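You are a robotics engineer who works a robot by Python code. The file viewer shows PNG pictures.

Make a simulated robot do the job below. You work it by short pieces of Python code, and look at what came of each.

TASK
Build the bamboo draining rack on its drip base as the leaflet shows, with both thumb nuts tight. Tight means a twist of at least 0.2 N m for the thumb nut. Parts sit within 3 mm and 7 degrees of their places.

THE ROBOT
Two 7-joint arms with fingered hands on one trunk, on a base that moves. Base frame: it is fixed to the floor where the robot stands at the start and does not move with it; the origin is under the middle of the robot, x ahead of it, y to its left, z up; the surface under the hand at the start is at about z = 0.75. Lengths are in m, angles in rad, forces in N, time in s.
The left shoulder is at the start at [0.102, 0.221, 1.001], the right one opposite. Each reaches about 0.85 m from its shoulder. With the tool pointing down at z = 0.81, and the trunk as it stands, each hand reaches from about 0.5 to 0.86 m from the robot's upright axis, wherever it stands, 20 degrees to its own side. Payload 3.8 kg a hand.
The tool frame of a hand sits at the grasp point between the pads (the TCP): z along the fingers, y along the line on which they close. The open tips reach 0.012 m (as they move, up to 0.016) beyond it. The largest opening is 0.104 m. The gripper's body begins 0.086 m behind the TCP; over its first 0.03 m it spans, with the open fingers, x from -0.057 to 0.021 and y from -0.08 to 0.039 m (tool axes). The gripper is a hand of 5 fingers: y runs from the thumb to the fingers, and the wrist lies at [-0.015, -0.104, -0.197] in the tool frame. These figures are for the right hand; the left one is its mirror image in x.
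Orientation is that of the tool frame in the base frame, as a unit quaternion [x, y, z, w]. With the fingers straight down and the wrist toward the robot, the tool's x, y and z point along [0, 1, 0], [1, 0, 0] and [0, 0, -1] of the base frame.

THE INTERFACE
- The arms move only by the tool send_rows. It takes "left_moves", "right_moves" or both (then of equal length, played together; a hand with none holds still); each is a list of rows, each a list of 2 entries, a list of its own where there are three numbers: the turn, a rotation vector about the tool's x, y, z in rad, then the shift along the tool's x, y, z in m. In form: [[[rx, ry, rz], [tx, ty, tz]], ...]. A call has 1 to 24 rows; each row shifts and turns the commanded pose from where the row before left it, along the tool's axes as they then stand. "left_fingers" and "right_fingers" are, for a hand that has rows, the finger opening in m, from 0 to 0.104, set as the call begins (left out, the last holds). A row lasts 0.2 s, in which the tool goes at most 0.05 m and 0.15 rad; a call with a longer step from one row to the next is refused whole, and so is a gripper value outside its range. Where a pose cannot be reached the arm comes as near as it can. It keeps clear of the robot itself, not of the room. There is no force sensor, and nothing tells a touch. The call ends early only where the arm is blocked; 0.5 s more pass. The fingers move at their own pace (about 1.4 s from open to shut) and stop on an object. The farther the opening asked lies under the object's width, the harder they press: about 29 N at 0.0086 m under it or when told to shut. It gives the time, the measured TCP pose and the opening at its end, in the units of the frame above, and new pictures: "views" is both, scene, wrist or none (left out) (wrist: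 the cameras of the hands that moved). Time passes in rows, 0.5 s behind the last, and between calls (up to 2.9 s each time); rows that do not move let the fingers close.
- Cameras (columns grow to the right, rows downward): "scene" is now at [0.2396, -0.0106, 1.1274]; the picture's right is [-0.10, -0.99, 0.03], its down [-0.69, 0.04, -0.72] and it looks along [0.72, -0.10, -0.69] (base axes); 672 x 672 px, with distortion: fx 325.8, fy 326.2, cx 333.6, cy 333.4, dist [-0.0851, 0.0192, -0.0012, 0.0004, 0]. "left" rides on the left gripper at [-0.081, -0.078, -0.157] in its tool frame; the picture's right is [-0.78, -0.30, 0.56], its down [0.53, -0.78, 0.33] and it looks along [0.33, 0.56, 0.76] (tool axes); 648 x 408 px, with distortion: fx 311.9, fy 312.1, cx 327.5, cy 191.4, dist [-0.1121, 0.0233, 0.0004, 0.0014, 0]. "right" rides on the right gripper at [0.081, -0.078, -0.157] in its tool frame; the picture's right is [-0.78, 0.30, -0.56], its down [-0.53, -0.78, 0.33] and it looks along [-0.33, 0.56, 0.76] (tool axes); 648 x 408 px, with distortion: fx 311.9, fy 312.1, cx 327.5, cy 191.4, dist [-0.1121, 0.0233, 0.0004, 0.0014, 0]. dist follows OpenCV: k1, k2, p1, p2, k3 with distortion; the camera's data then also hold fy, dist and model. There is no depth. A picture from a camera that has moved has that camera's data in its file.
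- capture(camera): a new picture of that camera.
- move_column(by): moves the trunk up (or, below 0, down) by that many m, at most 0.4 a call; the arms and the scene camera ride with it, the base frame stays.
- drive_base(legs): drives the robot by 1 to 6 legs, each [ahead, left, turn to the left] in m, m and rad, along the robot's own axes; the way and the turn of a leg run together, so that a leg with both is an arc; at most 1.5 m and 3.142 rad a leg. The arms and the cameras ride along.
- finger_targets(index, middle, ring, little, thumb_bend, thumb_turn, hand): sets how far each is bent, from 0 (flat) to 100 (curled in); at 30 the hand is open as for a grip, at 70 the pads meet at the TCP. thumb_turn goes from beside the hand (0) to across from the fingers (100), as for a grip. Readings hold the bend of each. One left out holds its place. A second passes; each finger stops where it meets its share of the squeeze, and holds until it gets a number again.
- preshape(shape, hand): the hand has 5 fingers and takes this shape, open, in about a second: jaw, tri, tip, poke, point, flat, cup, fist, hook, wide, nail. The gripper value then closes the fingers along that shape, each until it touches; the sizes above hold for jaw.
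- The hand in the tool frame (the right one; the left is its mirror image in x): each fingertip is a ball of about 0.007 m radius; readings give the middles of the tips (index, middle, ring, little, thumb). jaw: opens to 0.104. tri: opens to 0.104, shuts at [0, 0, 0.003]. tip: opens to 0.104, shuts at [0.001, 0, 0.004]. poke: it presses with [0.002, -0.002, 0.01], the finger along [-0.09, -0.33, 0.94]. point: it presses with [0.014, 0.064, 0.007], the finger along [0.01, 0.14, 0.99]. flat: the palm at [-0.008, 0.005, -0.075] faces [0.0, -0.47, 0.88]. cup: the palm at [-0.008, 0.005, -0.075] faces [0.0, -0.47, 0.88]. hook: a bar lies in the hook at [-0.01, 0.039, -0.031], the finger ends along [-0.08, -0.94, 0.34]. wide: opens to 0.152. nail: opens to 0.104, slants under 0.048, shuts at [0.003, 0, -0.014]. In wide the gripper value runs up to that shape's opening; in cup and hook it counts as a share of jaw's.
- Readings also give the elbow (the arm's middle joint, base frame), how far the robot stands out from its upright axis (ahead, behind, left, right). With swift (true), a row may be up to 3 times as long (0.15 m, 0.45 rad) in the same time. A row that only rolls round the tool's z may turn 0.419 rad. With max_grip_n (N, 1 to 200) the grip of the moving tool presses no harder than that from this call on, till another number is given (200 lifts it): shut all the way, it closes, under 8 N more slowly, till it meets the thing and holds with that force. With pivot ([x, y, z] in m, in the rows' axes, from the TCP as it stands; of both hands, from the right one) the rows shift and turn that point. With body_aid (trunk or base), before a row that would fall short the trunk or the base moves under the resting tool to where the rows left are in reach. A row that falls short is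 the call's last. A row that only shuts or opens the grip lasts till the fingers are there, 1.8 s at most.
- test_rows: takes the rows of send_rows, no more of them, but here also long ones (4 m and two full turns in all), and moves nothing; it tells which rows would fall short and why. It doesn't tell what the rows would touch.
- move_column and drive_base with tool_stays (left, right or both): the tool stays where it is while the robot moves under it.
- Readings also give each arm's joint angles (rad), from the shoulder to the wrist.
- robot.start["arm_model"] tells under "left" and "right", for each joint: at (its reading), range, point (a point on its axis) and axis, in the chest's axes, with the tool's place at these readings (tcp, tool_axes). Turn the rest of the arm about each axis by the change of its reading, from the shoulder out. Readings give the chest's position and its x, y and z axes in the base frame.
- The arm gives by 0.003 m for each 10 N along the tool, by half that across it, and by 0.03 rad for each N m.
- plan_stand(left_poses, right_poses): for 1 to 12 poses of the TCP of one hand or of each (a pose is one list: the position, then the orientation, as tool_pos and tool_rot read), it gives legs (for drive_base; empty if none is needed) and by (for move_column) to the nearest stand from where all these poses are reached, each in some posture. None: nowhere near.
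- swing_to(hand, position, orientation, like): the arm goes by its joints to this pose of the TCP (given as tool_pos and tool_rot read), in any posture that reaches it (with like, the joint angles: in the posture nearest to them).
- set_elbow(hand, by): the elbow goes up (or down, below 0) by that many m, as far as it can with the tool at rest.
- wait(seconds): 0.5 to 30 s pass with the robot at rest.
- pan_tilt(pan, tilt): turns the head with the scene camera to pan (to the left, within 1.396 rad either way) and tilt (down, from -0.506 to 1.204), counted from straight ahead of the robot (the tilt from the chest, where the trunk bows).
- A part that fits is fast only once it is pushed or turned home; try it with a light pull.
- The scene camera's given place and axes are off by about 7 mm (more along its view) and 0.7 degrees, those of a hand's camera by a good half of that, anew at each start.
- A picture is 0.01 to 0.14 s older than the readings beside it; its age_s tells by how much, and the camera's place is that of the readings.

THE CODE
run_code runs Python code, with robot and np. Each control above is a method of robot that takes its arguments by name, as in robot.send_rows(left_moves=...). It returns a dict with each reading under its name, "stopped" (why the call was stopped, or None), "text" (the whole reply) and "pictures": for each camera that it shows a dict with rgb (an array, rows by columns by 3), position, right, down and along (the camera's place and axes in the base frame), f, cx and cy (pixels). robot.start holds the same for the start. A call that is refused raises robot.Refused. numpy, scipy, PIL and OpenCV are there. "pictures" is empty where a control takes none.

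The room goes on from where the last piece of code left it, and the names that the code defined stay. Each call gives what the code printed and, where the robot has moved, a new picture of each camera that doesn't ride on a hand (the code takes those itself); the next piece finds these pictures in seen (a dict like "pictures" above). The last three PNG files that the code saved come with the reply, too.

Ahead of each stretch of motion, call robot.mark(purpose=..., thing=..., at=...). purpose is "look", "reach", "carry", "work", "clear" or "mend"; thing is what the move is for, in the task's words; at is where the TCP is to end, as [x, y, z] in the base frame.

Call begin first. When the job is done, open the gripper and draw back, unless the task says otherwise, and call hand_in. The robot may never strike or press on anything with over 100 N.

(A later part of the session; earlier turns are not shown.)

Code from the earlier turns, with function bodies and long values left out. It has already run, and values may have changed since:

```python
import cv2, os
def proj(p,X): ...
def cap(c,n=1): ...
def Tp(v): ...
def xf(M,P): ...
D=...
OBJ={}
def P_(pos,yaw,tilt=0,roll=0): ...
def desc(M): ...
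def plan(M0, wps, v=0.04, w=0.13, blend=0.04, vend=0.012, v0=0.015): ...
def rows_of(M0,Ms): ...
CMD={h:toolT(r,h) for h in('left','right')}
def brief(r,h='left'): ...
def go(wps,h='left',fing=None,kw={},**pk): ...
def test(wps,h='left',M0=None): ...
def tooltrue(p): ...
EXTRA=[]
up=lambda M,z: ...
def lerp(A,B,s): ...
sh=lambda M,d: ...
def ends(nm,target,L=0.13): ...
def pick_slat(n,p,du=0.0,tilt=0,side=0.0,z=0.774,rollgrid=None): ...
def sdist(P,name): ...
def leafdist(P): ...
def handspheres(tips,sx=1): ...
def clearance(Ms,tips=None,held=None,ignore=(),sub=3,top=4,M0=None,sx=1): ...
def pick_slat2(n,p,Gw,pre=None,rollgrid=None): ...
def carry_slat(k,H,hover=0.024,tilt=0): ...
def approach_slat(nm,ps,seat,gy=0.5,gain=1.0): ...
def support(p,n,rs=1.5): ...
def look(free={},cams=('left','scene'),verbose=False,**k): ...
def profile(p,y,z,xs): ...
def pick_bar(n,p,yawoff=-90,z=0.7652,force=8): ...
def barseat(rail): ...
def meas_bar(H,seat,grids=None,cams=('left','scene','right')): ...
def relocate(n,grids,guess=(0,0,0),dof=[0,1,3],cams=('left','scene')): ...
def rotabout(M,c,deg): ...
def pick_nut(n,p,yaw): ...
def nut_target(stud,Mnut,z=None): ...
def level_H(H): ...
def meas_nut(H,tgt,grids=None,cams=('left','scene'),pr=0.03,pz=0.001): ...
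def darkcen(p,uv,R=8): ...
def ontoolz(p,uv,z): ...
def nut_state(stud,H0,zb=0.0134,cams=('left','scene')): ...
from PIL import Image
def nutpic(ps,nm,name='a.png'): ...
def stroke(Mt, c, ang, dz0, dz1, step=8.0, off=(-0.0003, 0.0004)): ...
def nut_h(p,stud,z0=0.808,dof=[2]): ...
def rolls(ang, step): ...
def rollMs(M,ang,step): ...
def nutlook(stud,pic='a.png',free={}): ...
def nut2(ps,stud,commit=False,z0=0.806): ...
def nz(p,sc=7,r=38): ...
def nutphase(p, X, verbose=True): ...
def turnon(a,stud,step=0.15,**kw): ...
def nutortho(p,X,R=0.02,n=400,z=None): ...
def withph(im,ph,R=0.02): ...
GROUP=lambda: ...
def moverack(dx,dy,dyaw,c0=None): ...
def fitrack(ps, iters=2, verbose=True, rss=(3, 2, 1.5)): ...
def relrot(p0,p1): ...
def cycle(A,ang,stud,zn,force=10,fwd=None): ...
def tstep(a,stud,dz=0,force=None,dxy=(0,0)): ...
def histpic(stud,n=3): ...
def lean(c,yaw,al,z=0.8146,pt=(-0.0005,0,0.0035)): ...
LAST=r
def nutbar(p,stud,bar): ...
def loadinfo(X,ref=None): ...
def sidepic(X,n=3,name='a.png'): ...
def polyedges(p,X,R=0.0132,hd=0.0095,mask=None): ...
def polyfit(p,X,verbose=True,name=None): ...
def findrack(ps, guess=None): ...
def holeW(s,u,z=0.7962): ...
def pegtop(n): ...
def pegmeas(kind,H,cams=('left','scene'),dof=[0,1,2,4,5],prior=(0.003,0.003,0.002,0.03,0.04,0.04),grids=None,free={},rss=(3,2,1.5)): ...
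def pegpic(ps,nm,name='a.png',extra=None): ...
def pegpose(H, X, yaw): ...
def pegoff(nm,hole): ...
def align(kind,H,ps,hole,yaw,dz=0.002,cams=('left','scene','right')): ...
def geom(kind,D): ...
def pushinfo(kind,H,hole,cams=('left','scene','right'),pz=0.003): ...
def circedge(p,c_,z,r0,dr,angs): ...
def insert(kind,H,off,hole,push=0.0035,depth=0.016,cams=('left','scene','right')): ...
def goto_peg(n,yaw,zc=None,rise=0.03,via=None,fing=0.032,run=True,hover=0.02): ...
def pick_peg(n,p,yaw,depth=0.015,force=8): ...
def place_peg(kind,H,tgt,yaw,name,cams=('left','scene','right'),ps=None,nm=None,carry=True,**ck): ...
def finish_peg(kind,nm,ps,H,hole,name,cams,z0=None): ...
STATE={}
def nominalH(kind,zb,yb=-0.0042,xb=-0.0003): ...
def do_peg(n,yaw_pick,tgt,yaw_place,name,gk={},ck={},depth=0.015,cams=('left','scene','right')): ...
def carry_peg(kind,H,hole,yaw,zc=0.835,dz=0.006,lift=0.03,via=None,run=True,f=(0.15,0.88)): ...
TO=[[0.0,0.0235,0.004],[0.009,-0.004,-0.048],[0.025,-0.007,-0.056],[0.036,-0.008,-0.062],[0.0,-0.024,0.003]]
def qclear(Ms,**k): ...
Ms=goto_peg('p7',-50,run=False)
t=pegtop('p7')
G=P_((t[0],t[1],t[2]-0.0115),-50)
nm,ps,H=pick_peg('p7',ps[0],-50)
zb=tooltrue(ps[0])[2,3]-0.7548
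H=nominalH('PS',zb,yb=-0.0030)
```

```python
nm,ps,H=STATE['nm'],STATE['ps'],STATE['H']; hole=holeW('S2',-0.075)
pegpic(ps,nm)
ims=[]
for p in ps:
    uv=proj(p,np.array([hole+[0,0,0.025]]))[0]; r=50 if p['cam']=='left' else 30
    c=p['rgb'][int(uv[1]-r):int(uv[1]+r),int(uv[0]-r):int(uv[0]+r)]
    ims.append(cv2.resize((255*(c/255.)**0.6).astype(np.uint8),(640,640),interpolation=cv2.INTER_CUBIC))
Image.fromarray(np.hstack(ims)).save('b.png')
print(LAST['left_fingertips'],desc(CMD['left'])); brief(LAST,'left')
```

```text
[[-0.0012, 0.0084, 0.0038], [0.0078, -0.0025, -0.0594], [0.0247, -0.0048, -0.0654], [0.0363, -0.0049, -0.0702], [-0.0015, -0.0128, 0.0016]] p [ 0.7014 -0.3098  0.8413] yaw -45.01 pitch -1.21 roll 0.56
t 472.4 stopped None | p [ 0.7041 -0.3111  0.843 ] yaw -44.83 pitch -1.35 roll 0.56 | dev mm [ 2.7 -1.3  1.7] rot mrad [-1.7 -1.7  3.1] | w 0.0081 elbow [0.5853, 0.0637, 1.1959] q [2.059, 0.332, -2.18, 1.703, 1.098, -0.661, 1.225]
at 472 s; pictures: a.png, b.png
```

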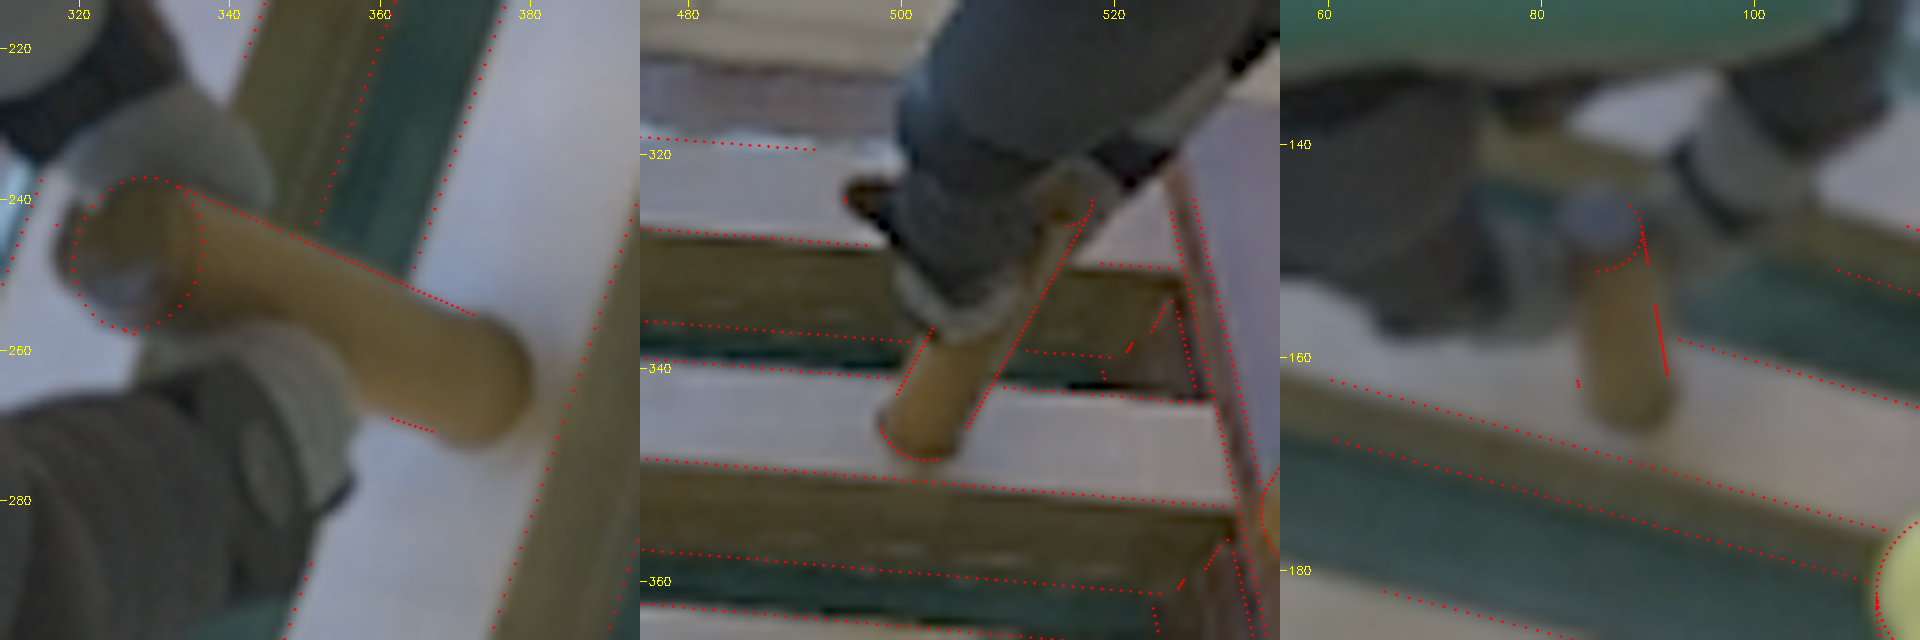

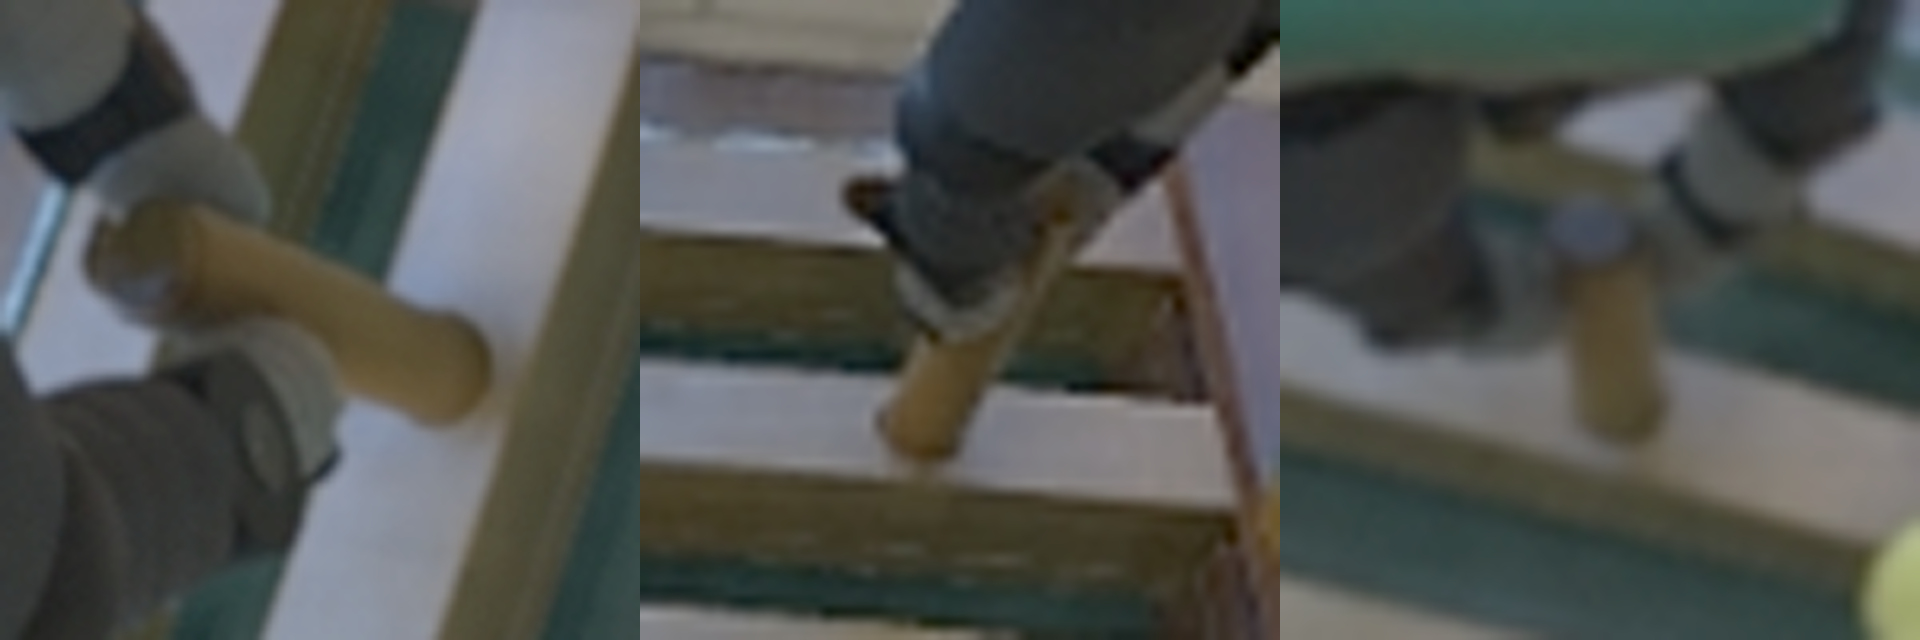

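```python
print({k:(np.round(v,4) if not isinstance(v,(dict,list)) else v) for k,v in D.items()})
def rimpic(ps,nm,hole,name='a.png',r_=0.0062,rp=None):
    ims=[];ims2=[]; th=np.linspace(0,2*np.pi,40)[:-1]; rp=D['pr'] if rp is None else rp
    for p in ps:
        q=cap(p['cam'],12)
        uv=proj(p,np.array([hole]))[0]; r=22 if p['cam']=='left' else 12; x0,y0=int(uv[0]-r),int(uv[1]-r); s=600/(2*r)
        c=q['rgb'][y0:y0+2*r,x0:x0+2*r].astype(float); c=(c-c.min())/(c.max()-c.min()); im=cv2.resize((255*c**0.8).astype(np.uint8),(600,600),interpolation=cv2.INTER_CUBIC); ims2.append(im.copy())
        for P,col in[(hole+np.c_[r_*np.cos(th),r_*np.sin(th),0*th],(255,0,0)),(xf(Tp(OBJ[nm][1]),np.c_[rp*np.cos(th),rp*np.sin(th),0*th]),(0,255,0))]:
            for u in proj(p,P): cv2.circle(im,(int((u[0]-x0+0.5)*s),int((u[1]-y0+0.5)*s)),2,col,-1)
        o=proj(p,np.array([hole,hole+[0.003,0,0],hole+[0,0.003,0]])); o=((o-[x0,y0]+0.5)*s).astype(int)
        cv2.arrowedLine(im,(60,60),tuple(int(v) for v in o[1]-o[0]+60),(255,0,0),2); cv2.arrowedLine(im,(60,60),tuple(int(v) for v in o[2]-o[0]+60),(0,0,255),2)
        ims.append(im)
    Image.fromarray(np.vstack([np.hstack(ims),np.hstack(ims2)])).save(name)
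```

```text
{'rL': np.float64(0.196), 'rW': np.float64(0.0178), 'rH': np.float64(0.03), 'rP': np.float64(0.048), 'rN': np.float64(0.0206), 'rD': np.float64(0.012), 'stR': np.float64(0.0023), 'stH': np.float64(0.056), 'sL': np.float64(0.32), 'sW': np.float64(0.02), 'sH': np.float64(0.024), 'sC': np.float64(0.13), 'sN': np.float64(0.0198), 'sD': np.float64(0.006), 'hR': np.float64(0.0058), 'bL': np.float64(0.184), 'bW': np.float64(0.018), 'bH': np.float64(0.0083), 'bR': np.float64(0.0031), 'nR': np.float64(0.0132), 'nH': np.float64(0.0146), 'nh': np.float64(0.0089), 'nr': np.float64(0.0031), 'pR': np.float64(0.0056), 'pS': np.float64(0.0499), 'pL': np.float64(0.0984), 'cR': np.float64(0.0248), 'cr': np.float64(0.0206), 'cH': np.float64(0.0849), 'kY': np.float64(0.1299), 'kX': np.float64(0.0986), 'kW': np.float64(0.0192), 'kT': np.float64(0.0044), 'kL': np.float64(0.0131), 'kH': np.float64(0.008), 'dL': np.float64(0.3564), 'dW': np.float64(0.2236), 'dH': np.float64(0.007), 'kE': np.float64(0.0079), 'oL': np.float64(0.3917), 'oW': np.float64(0.0734), 'oH': np.float64(0.0116), 'tL': np.float64(0.45), 'tW': np.float64(0.31), 'tH': np.float64(0.01), 'tT': np.float64(0.004), 'rC': np.float64(0.0018), 'rS': np.float64(0.0568), 'rR': np.float64(0.0026), 'uR': np.float64(0.0027), 'nostud': np.int64(1), 'PL': np.float64(0.11), 'PS': np.float64(0.0615), 'nobot': np.int64(1)}
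at 472 s; pictures: none, as the robot has not moved
```

```python
rimpic(ps,nm,hole,rp=0.0056)
print(np.round(OBJ[nm][1],4),np.round(hole,4))
```

```text
[ 0.7002 -0.3107  0.7954  0.     -0.0522  0.0051] [ 0.7007 -0.3106  0.7962]
at 472 s; pictures: a.png
```

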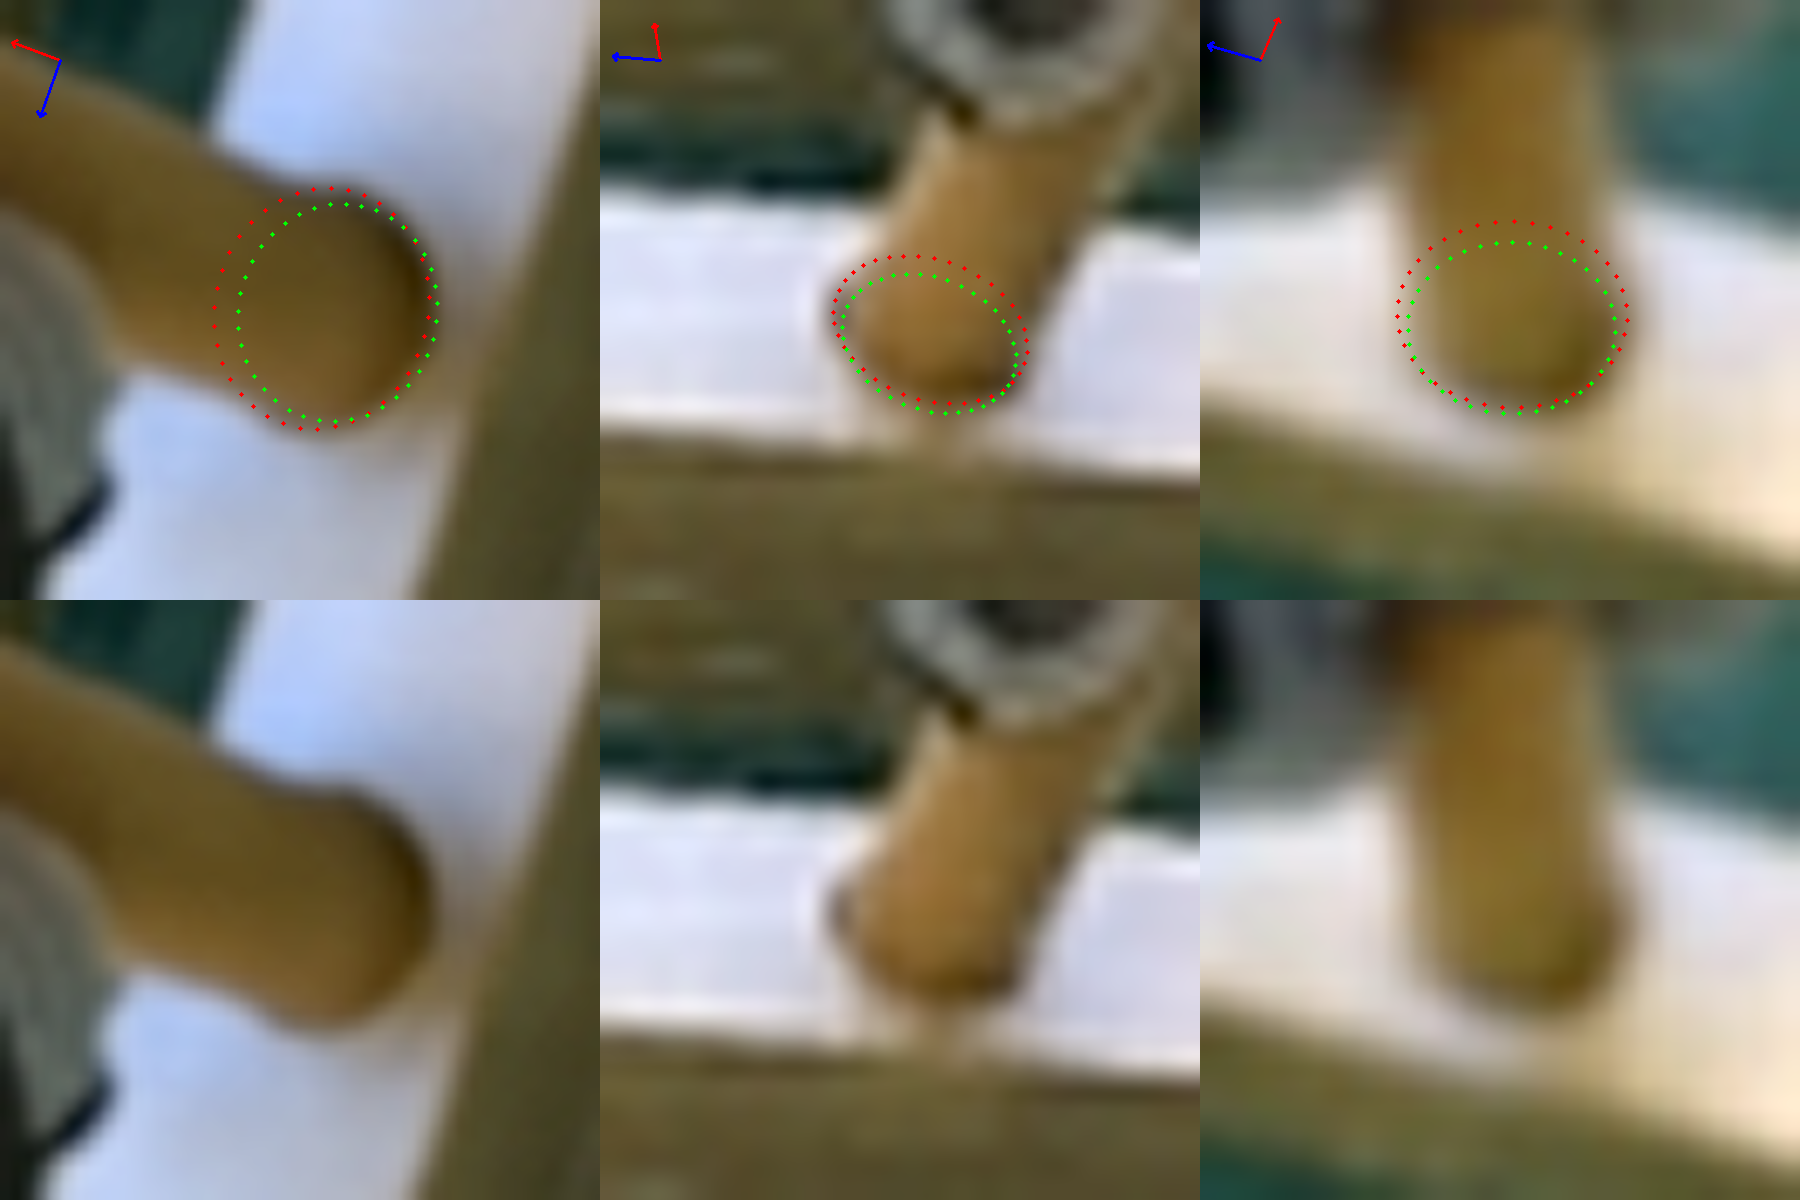

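```python
L_=[p for p in EXTRA if p['cam']=='left'][-4:]
ims=[]
for p in L_:
    c=p['rgb'][220:290,305:395].astype(float); im=cv2.resize((255*(c/255.)**0.6*1.25).clip(0,255).astype(np.uint8),(900,700),interpolation=cv2.INTER_CUBIC)
    for k in range(0,900,100): cv2.line(im,(k,0),(k,700),(255,255,0),1)
    for k in range(0,700,100): cv2.line(im,(0,k),(900,k),(255,255,0),1)
    ims.append(im); print(p['r']['left_fingertips'][0],p['r']['left_fingertips'][4])
Image.fromarray(np.vstack([np.hstack(ims[:2]),np.hstack(ims[2:])])).save('a.png')
```

```text
[-0.0015, 0.0081, 0.0039] [0.0005, -0.0133, 0.0034]
[-0.0015, 0.0081, 0.0039] [-0.0011, -0.0139, 0.0031]
[-0.0015, 0.0081, 0.0039] [-0.0013, -0.0131, 0.003]
[-0.0012, 0.0084, 0.0038] [-0.0015, -0.0128, 0.0016]
at 472 s; pictures: a.png
```

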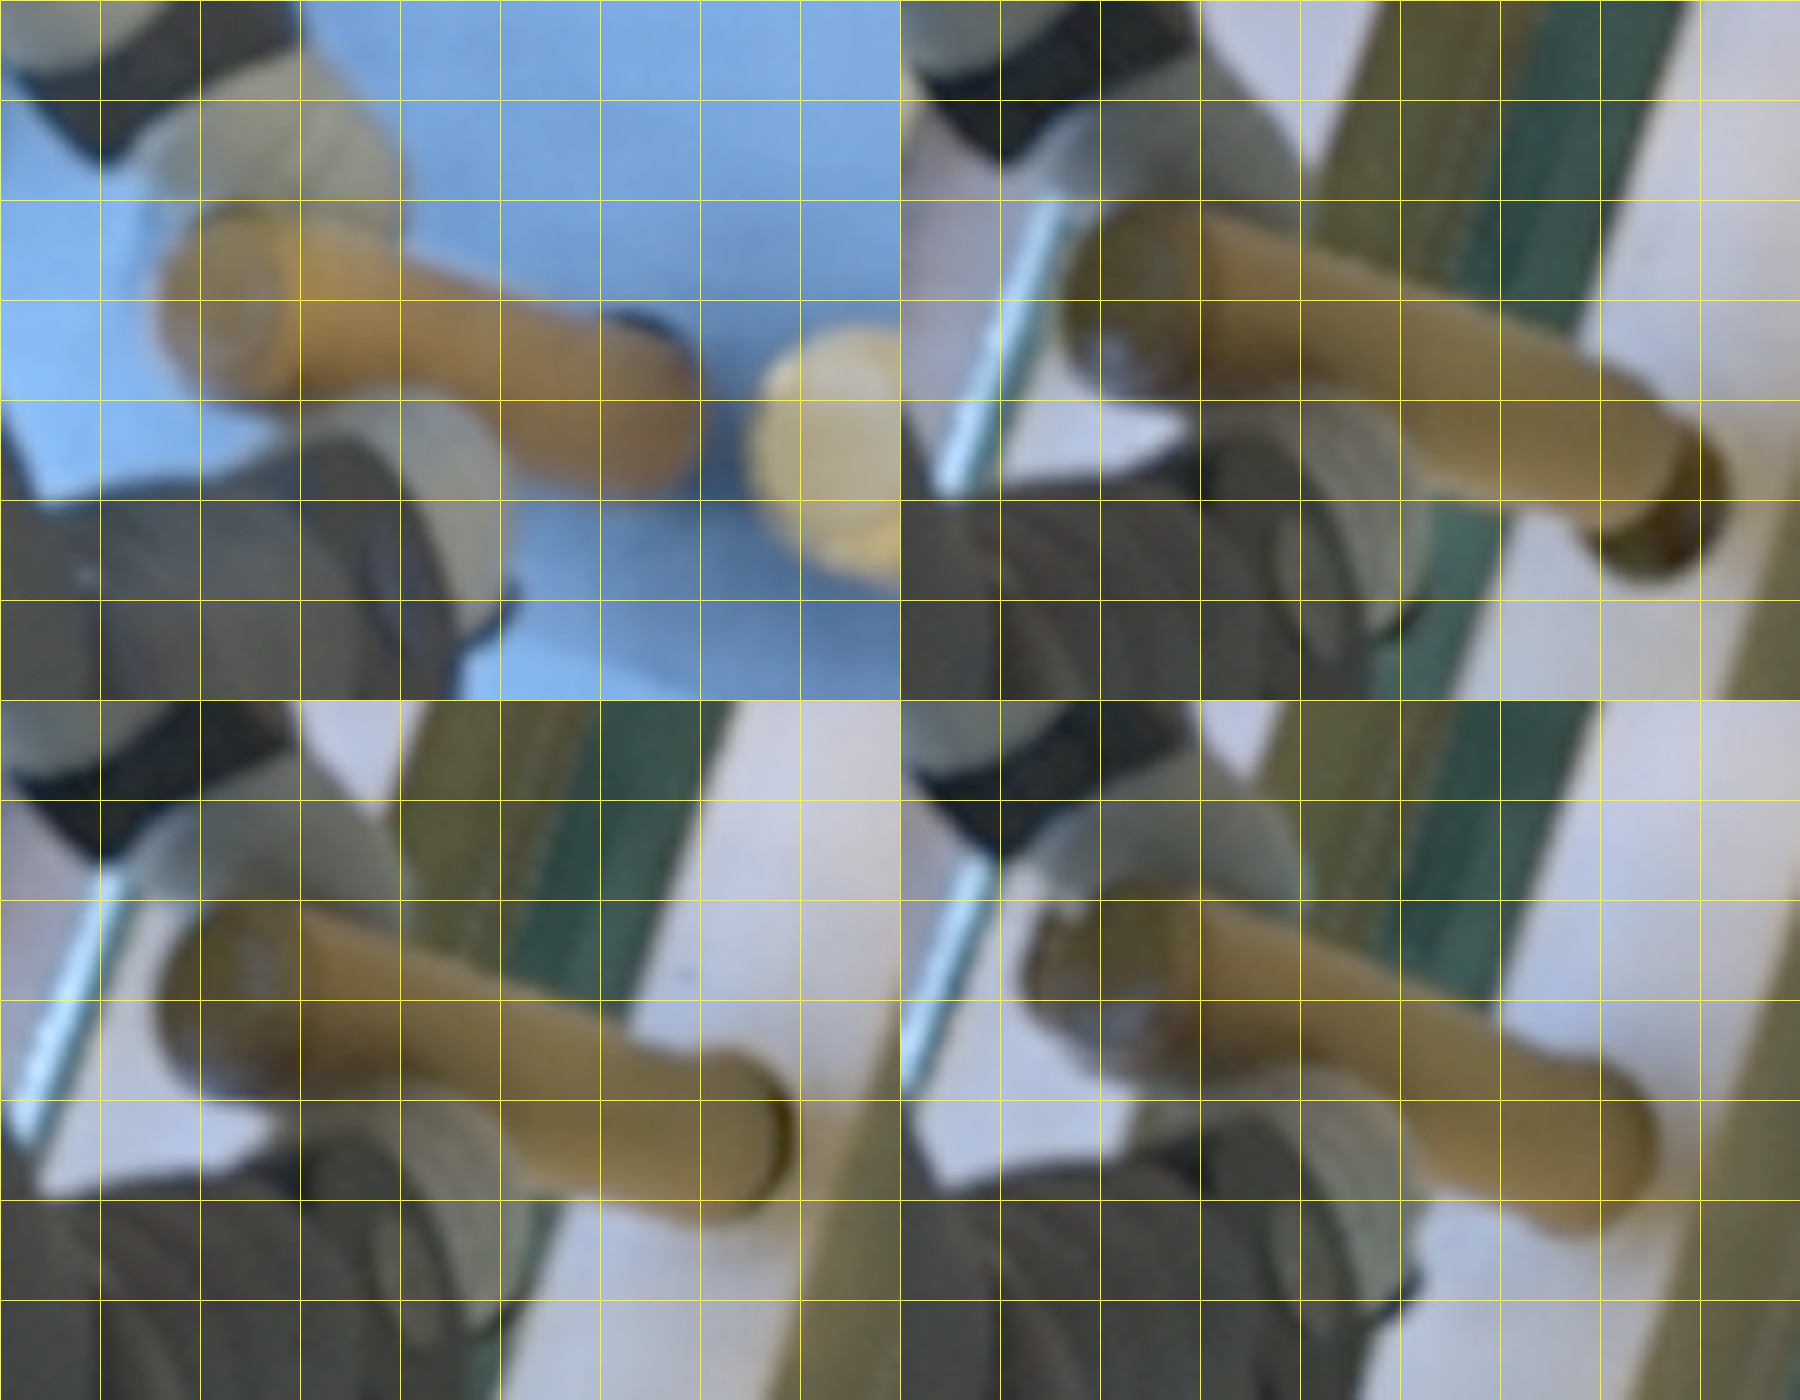

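```python
R_=[p for p in EXTRA if p['cam']=='right'][-3:]; S_=[p for p in EXTRA if p['cam']=='scene'][-3:]; L_=[p for p in EXTRA if p['cam']=='left'][-3:]
Htop=np.array([-0.0013,-0.0022,-0.0106]); th=np.linspace(0,2*np.pi,24)[:-1]
rows=[]
for PP,(x0,y0,w) in[(R_,(68,126,44)),(S_,(490,308,44))]:
    ims=[]
    for p,l in zip(PP,L_):
        c=p['rgb'][y0:y0+w,x0:x0+w].astype(float); s=640/w; im=cv2.resize((255*(c/255.)**0.6*1.3).clip(0,255).astype(np.uint8),(640,640),interpolation=cv2.INTER_CUBIC)
        P=xf(tooltrue(l),Htop+np.c_[0.0056*np.cos(th),0.0056*np.sin(th),0*th+0.0009])
        for u in proj(p,P): cv2.circle(im,(int((u[0]-x0+0.5)*s),int((u[1]-y0+0.5)*s)),2,(255,0,0),-1)
        ims.append(im)
    rows.append(np.hstack(ims))
Image.fromarray(np.vstack(rows)).save('a.png')
```

```text
at 472 s; pictures: a.png
```

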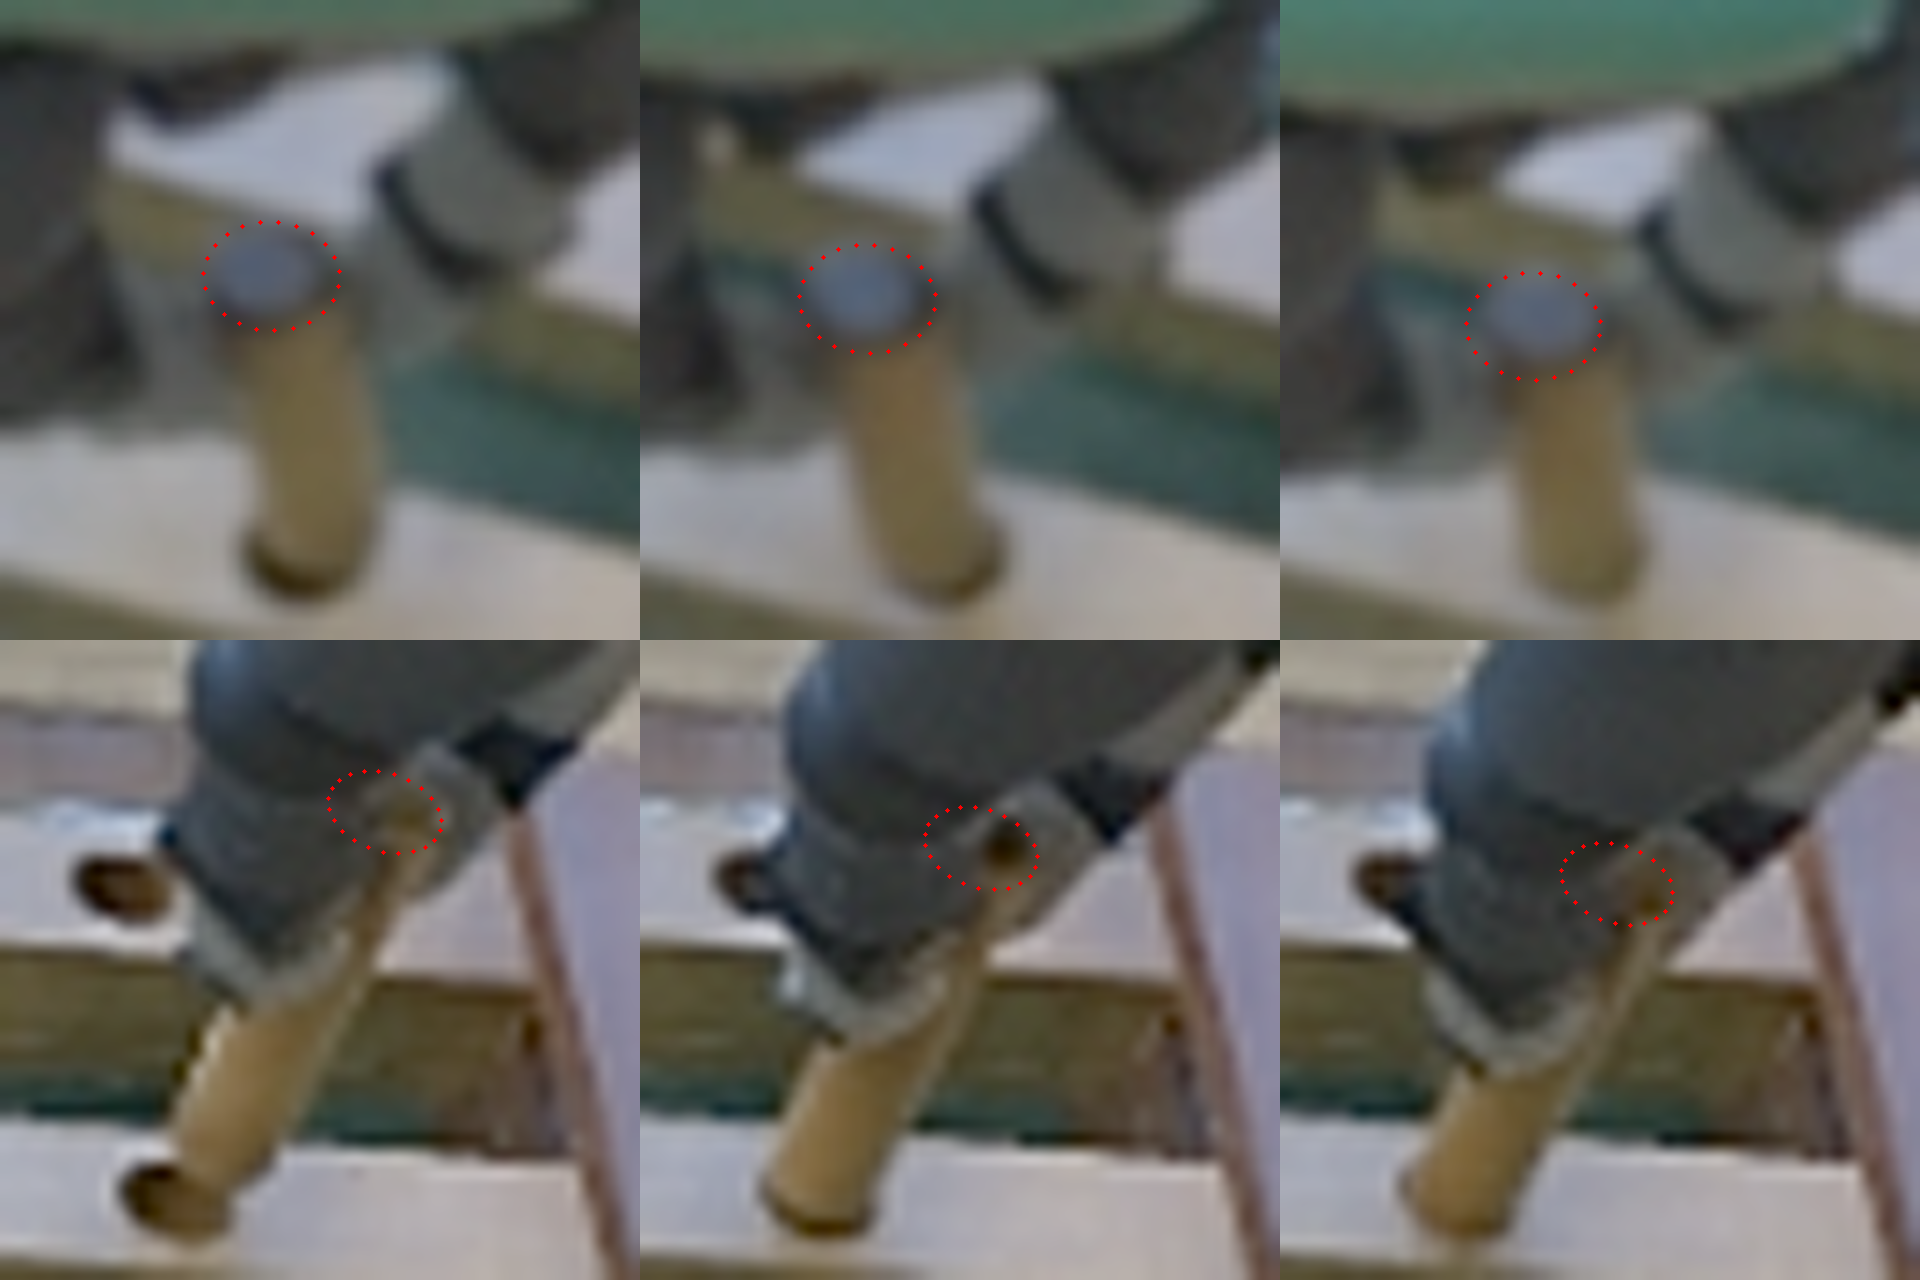

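```python
H0=nominalH('PS',0.0500,yb=-0.002,xb=-0.0015)
robot.mark(purpose='carry',thing='short peg',at=[float(hole[0]),float(hole[1]),0.831])
go(sh(CMD['left'],[0.0012,0.0003,-0.005]),v=0.003,vend=0.002,v0=0.002,kw=dict(quiet=True))
print(LAST['left_fingertips'])
nm,ps,H=pegmeas('PS',H0,cams=('left','scene','right'),prior=(0.002,0.002,0.0015,0.03,0.04,0.04)); pegoff(nm,hole); pegpic(ps,nm)
```

```text
["left joints allow a turn about the tool's z of: [0.349, -2.269]"]
[[-0.0012, 0.0084, 0.0038], [0.0078, -0.0025, -0.0594], [0.0247, -0.0048, -0.0654], [0.0363, -0.0049, -0.0702], [-0.0015, -0.0128, 0.0016]]
  tool p [ 0.7025 -0.3108  0.8367] yaw -44.89 pitch -1.48 roll 0.48 | in hand bottom [-2.  -2.3 50.1] top [ -1.6  -2.1 -11.4] | world bottom [ 0.7007 -0.3112  0.7866] tilt [-0.93 -0.81] [(0.67, 54), (0.89, 28), (1.0, 22)]
   lower end - hole mm [-0.18 -0.47 -9.63]
at 473 s; pictures: scene, a.png
```

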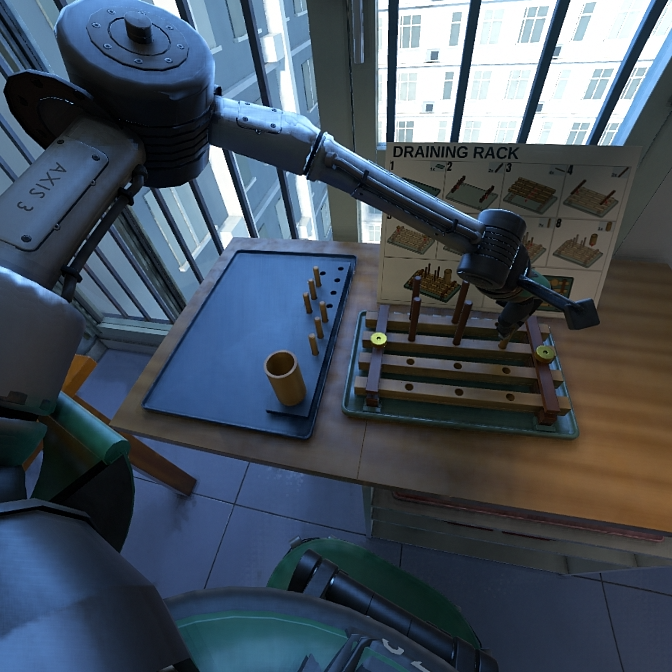

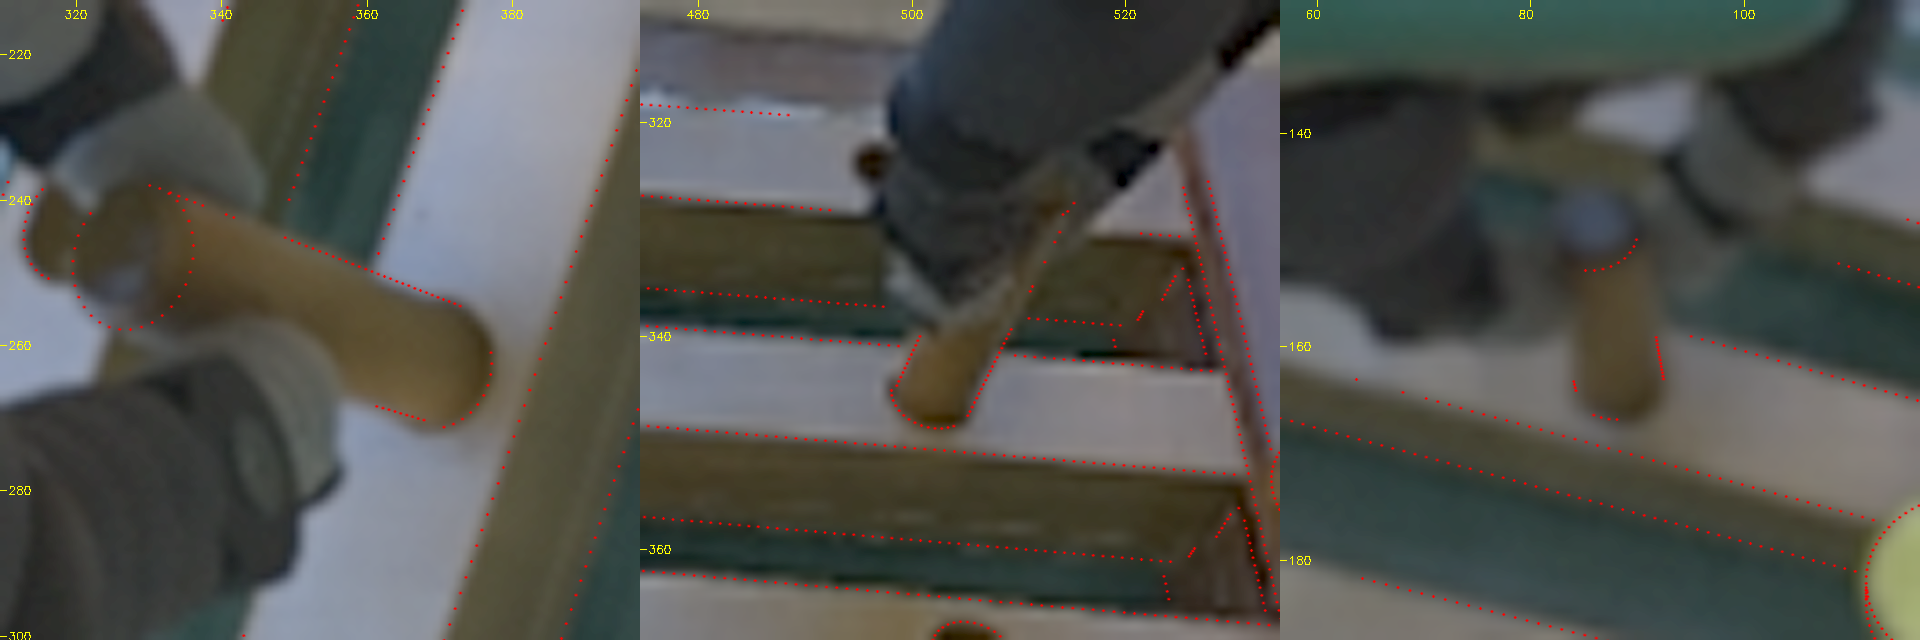

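```python
ps=finish_peg('PS',nm,ps,H,hole,'K1',('left','scene','right'))
```

```text
["left joints allow a turn about the tool's z of: [0.349, -2.269]"]
t 475.6 stopped None | p [ 0.7052 -0.3099  0.8311] yaw -44.83 pitch -1.35 roll 0.56 | dev mm [ 2.  -0.4  1.4] rot mrad [-1.7 -1.7  3.1] | w 0.0318 elbow [0.5874, 0.0606, 1.183] q [2.03, 0.328, -2.185, 1.686, 1.063, -0.651, 1.239]
[[0.0001, 0.0238, 0.0037], [0.0086, -0.0024, -0.0499], [0.0242, -0.0072, -0.0566], [0.036, -0.0078, -0.0632], [0.0001, -0.0242, 0.0033]]
  tool true p [ 0.7035 -0.3105  0.83  ] yaw -44.82 pitch -1.46 roll 0.55
   K1 [ 0.7005 -0.3106  0.7809] [ 0.   -0.13  0.67] support [(0.73, 84), (0.87, 38), (0.86, 73)]
   top [ 0.7004 -0.3113  0.8424]
at 476 s; pictures: scene, a.png
```

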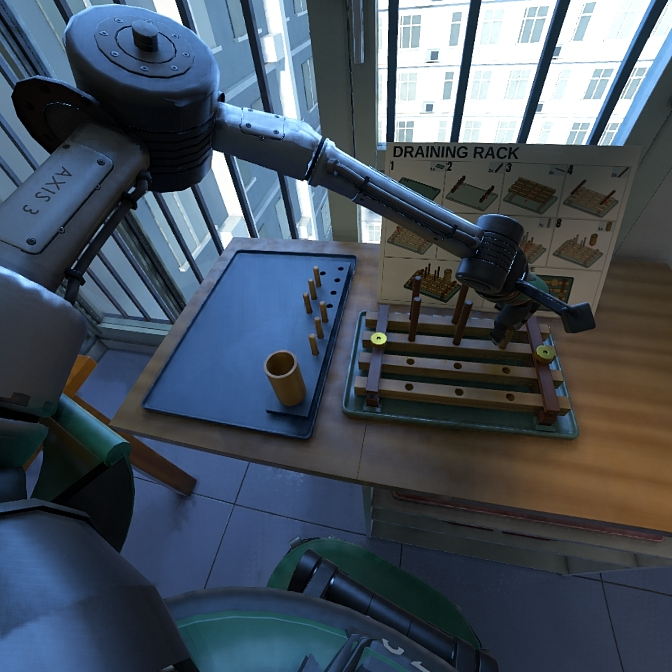

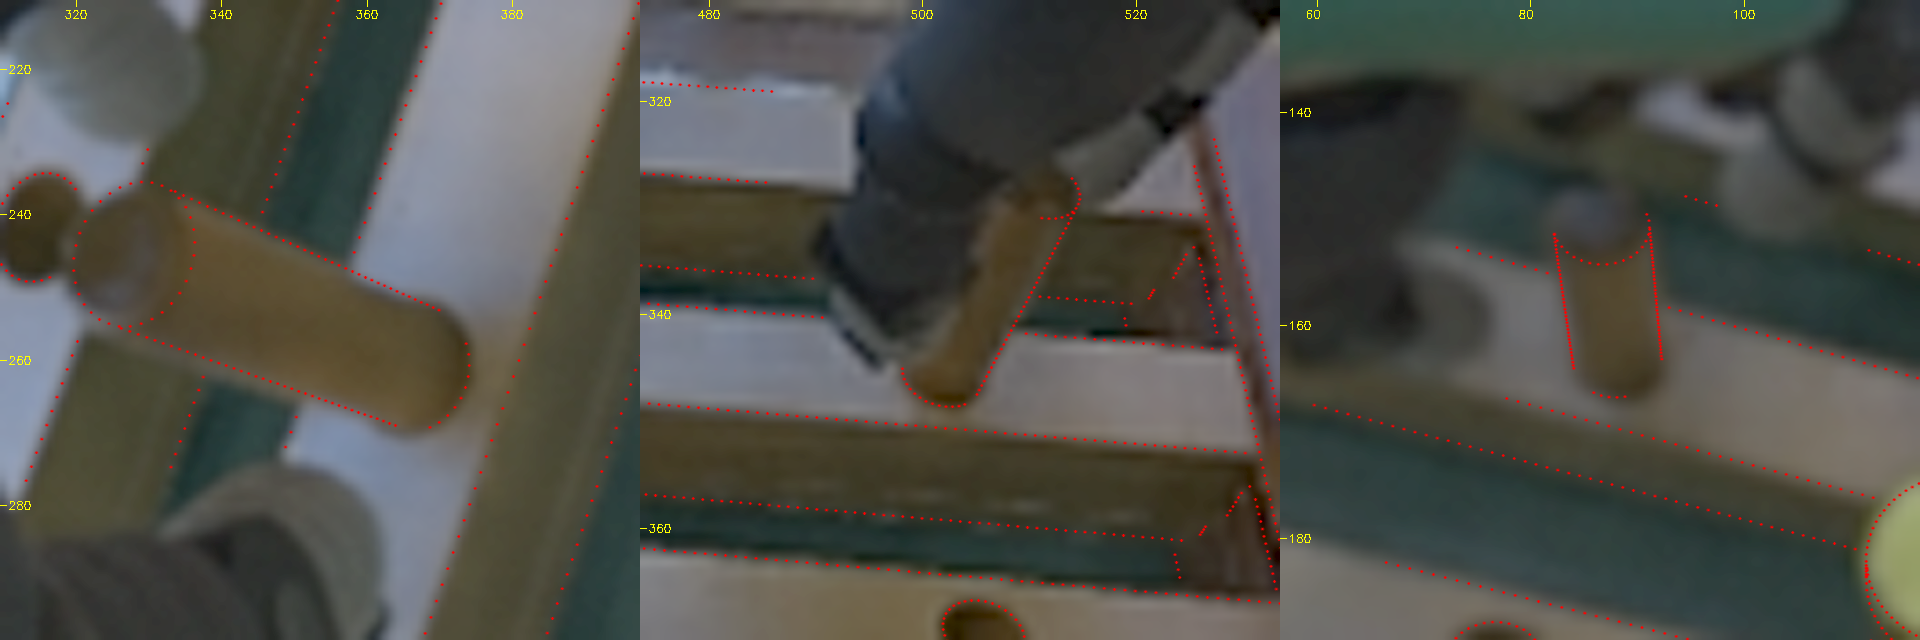

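```python
def do_peg(n,yaw_pick,tgt,yaw_place,name,gk={},ck={},depth=0.015,cams=('left','scene','right')):
    kind=OBJ[n][0]
    ps=goto_peg(n,yaw_pick,**gk)
    nm,ps,H=pick_peg(n,ps[0],yaw_pick,depth=depth)
    w=LAST['left_fingertips']; gap=w[0][1]-w[4][1]
    if not(0.017<gap<0.0245) or abs(H[0,3])>0.004 or support(ps[0],nm)[0]<0.5: STATE.update(nm=nm,ps=ps,H=H); pegpic(ps,nm); raise RuntimeError('grip')
    zb=tooltrue(ps[0])[2,3]-0.7550
    H=nominalH(kind,zb,yb=-0.002,xb=-0.0006)
    return place_peg(kind,H,tgt,yaw_place,name,cams=cams,**ck)
def dry(n,yaw_pick,tgt,yaw_place,gk={},ck={}):
    Ms=goto_peg(n,yaw_pick,run=False,**gk); print(len(Ms),robot.test_rows(left_moves=rows_of(CMD['left'],Ms[:24]))['text'].split('\n')[0])
    t=pegtop(n); G=P_((t[0],t[1],t[2]-0.0115),yaw_pick); qc=qclear([Ms[-1],G],tips=TO,ignore=(n,),top=2); print('  pick',qc[:2])
    M=CMD['left']; H=nominalH('PS',0.0505,yb=-0.002,xb=-0.0006); hole=holeW(*tgt)
    k=dict(zc=0.835,dz=0.005,lift=0.03,via=None,f=(0.15,0.88)); k.update(ck); via=k['via']; f=k['f']
    T_=pegpose(H,hole+[0,0,k['dz']],yaw_place); zt=k['zc']+H[2,3]; a=up(G,k['lift']); b=lerp(G,T_,f[0]); b[2,3]=max(zt,a[2,3]+0.004); c_=lerp(G if via is None else via[-1],T_,f[1] if via is None else 0.75); c_[2,3]=zt
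    M2=plan(G,[a,b]+(via or [])+[c_,up(T_,0.012),T_],v=0.04,w=0.14,blend=0.018,vend=0.004,v0=0.007)
    tc=[[-0.0015,0.0081,0.0039],[0.007,-0.003,-0.053],[0.025,-0.0069,-0.0598],[0.0359,-0.0069,-0.0659],[0.0005,-0.0133,0.0034]]
    nb=D['nobot']; D['nobot']=0; clearance(M2[2:],tips=tc,held=('PS',H),ignore=(n,),top=5); D['nobot']=nb
    F=up(T_,-0.021); print('  place',qclear([F,up(F,0.03)],tips=TO,ignore=(n,),top=2)[:2])
    print(len(M2),robot.test_rows(left_moves=rows_of(M,[Ms[len(Ms)//2],G]+M2[:21]+[F]))['text'].split('\n')[0])
gk=dict(zc=0.928,rise=0.055); ck=dict(zc=0.907,lift=0.035,f=(0.2,0.95))
dry('p6',-50,('S1',-0.075),-50,gk,ck)
```

```text
clearance mm [(10.4, 'K1', 'th', 0.0), (17.8, 'p6', 'f0', 1.0), (18.2, 'Q2', 'th', 0.22), (22.8, 'S2', 'th', 0.0)]
15 every row is in reach
  pick [(np.float64(15.8), 'p5', 'th', np.float64(1.0)), (np.float64(28.1), 'block', 'f0', np.float64(1.0))]
  clearance mm [(6.2, 'S1', 'held', 1.0), (17.5, 'Q3', 'held', 0.42), (17.9, 'Q2', 'held', 0.58), (22.1, 'p5', 'held', 0.0), (27.7, 'Q4', 'held', 0.46)]
  place [(np.float64(17.4), 'nR', 'f0', np.float64(0.0)), (np.float64(19.5), 'K1', 'f2', np.float64(0.0))]
19 every row is in reach
at 476 s; pictures: scene
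```

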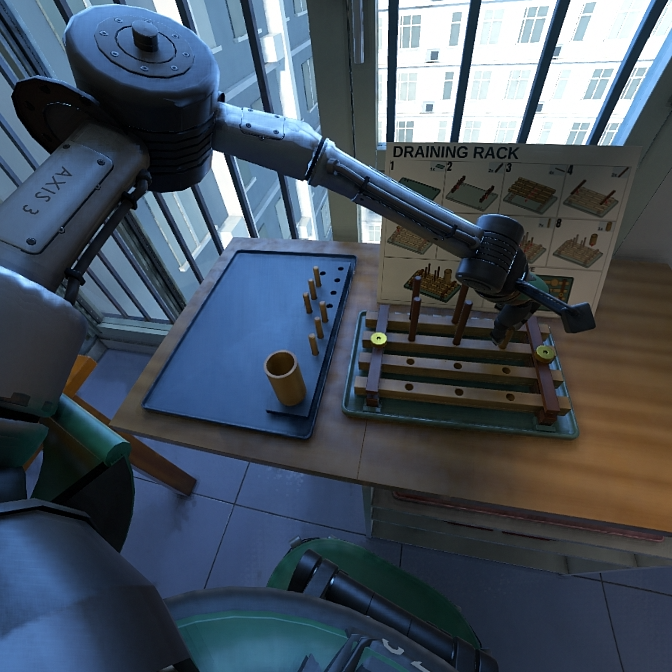

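```python
HB=np.array([-0.0008,0.0012,0.0])
ps=do_peg('p6',-50,('S1',-0.075),-50,'K2',gk,ck)
```

```text
clearance mm [(10.4, 'K1', 'th', 0.0), (17.8, 'p6', 'f0', 1.0), (18.2, 'Q2', 'th', 0.22), (22.8, 'S2', 'th', 0.0)]
["left joints allow a turn about the tool's z of: [1.222, -0.175]"]
  tool true p [0.8536 0.045  0.8378] yaw -50.19 pitch -0.19 roll -0.06
   p6 [0.8523 0.044  0.7552] [0.   0.08 0.01] support [(0.79, 90), (0.9, 88)]
["left joints allow a turn about the tool's z of: [1.047, -0.175]"]
t 481.9 stopped None | p [0.8533 0.0426 0.805 ] yaw -49.51 pitch -0.15 roll 0.07 | dev mm [ 1.3 -0.3  0.9] rot mrad [-4.4 -4.   5.3] | w 0.0067 elbow [0.522, 0.2688, 1.1264] q [1.876, 1.11, -2.1, 1.41, 2.046, -0.578, -0.539]
[[-0.0017, 0.0091, 0.005], [0.008, -0.0032, -0.0526], [0.0246, -0.0069, -0.0599], [0.0359, -0.0072, -0.067], [-0.0003, -0.0122, 0.0031]]
  tool p [0.8536 0.0429 0.8053] yaw -49.71 pitch -0.17 roll -0.03 | in hand bottom [ 0.  -1.6 50. ] top [ -0.1  -1.  -11.5] | world bottom [0.8527 0.044  0.7552] tilt [0.16 0.34] [(0.69, 52), (0.82, 50)]
  clearance mm [(5.7, 'S1', 'held', 1.0), (17.5, 'Q3', 'held', 0.42), (17.9, 'Q2', 'held', 0.58), (22.3, 'p5', 'held', 0.0), (27.3, 'Q4', 'held', 0.46)]
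["left joints allow a turn about the tool's z of: [0.349, -2.618]"]
  tool p [ 0.6532 -0.3124  0.8518] yaw -49.83 pitch -0.54 roll 0.47 | in hand bottom [-0.4 -3.9 50. ] top [ -0.9   0.1 -11.4] | world bottom [ 0.651  -0.3098  0.8017] tilt [1.33 3.05] [(0.75, 57), (0.97, 35), (0.57, 7)]
   slat refit [-0.03  0.2  -0.17] (0.96, 286)
   lower end - hole mm [-1.28  0.76  5.53]
["left joints allow a turn about the tool's z of: [0.349, -2.618]"]
  tool p [ 0.655  -0.3138  0.8417] yaw -49.81 pitch -0.51 roll 0.49 | in hand bottom [-0.9 -4.1 49.8] top [ -0.9  -0.8 -11.6] | world bottom [ 0.6523 -0.3113  0.7919] tilt [1.23 2.26] [(0.77, 62), (0.92, 39), (0.85, 13)]
   lower end - hole mm [ 0.32 -1.15 -4.33]
["left joints allow a turn about the tool's z of: [0.349, -2.618]"]
t 490.1 stopped None | p [ 0.6553 -0.3096  0.8307] yaw -49.76 pitch -0.48 roll 0.31 | dev mm [ 1.5 -0.2  1.5] rot mrad [-8.6  4.8  4.1] | w 0.031 elbow [0.5854, 0.0661, 1.1895] q [2.04, 0.351, -2.161, 1.826, 1.011, -0.686, 1.265]
[[0.0005, 0.0234, 0.0036], [0.0087, -0.0041, -0.047], [0.0245, -0.0071, -0.0561], [0.0358, -0.0095, -0.0631], [-0.0001, -0.0242, 0.0029]]
  tool true p [ 0.6538 -0.3106  0.8303] yaw -49.79 pitch -0.44 roll 0.51
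   K2 [ 0.6518 -0.3114  0.7825] [ 0.   -0.41  0.29] support [(0.62, 86), (0.95, 41), (0.73, 44)]
   top [ 0.6514 -0.3117  0.844 ]
at 490 s; pictures: scene, a.png
```

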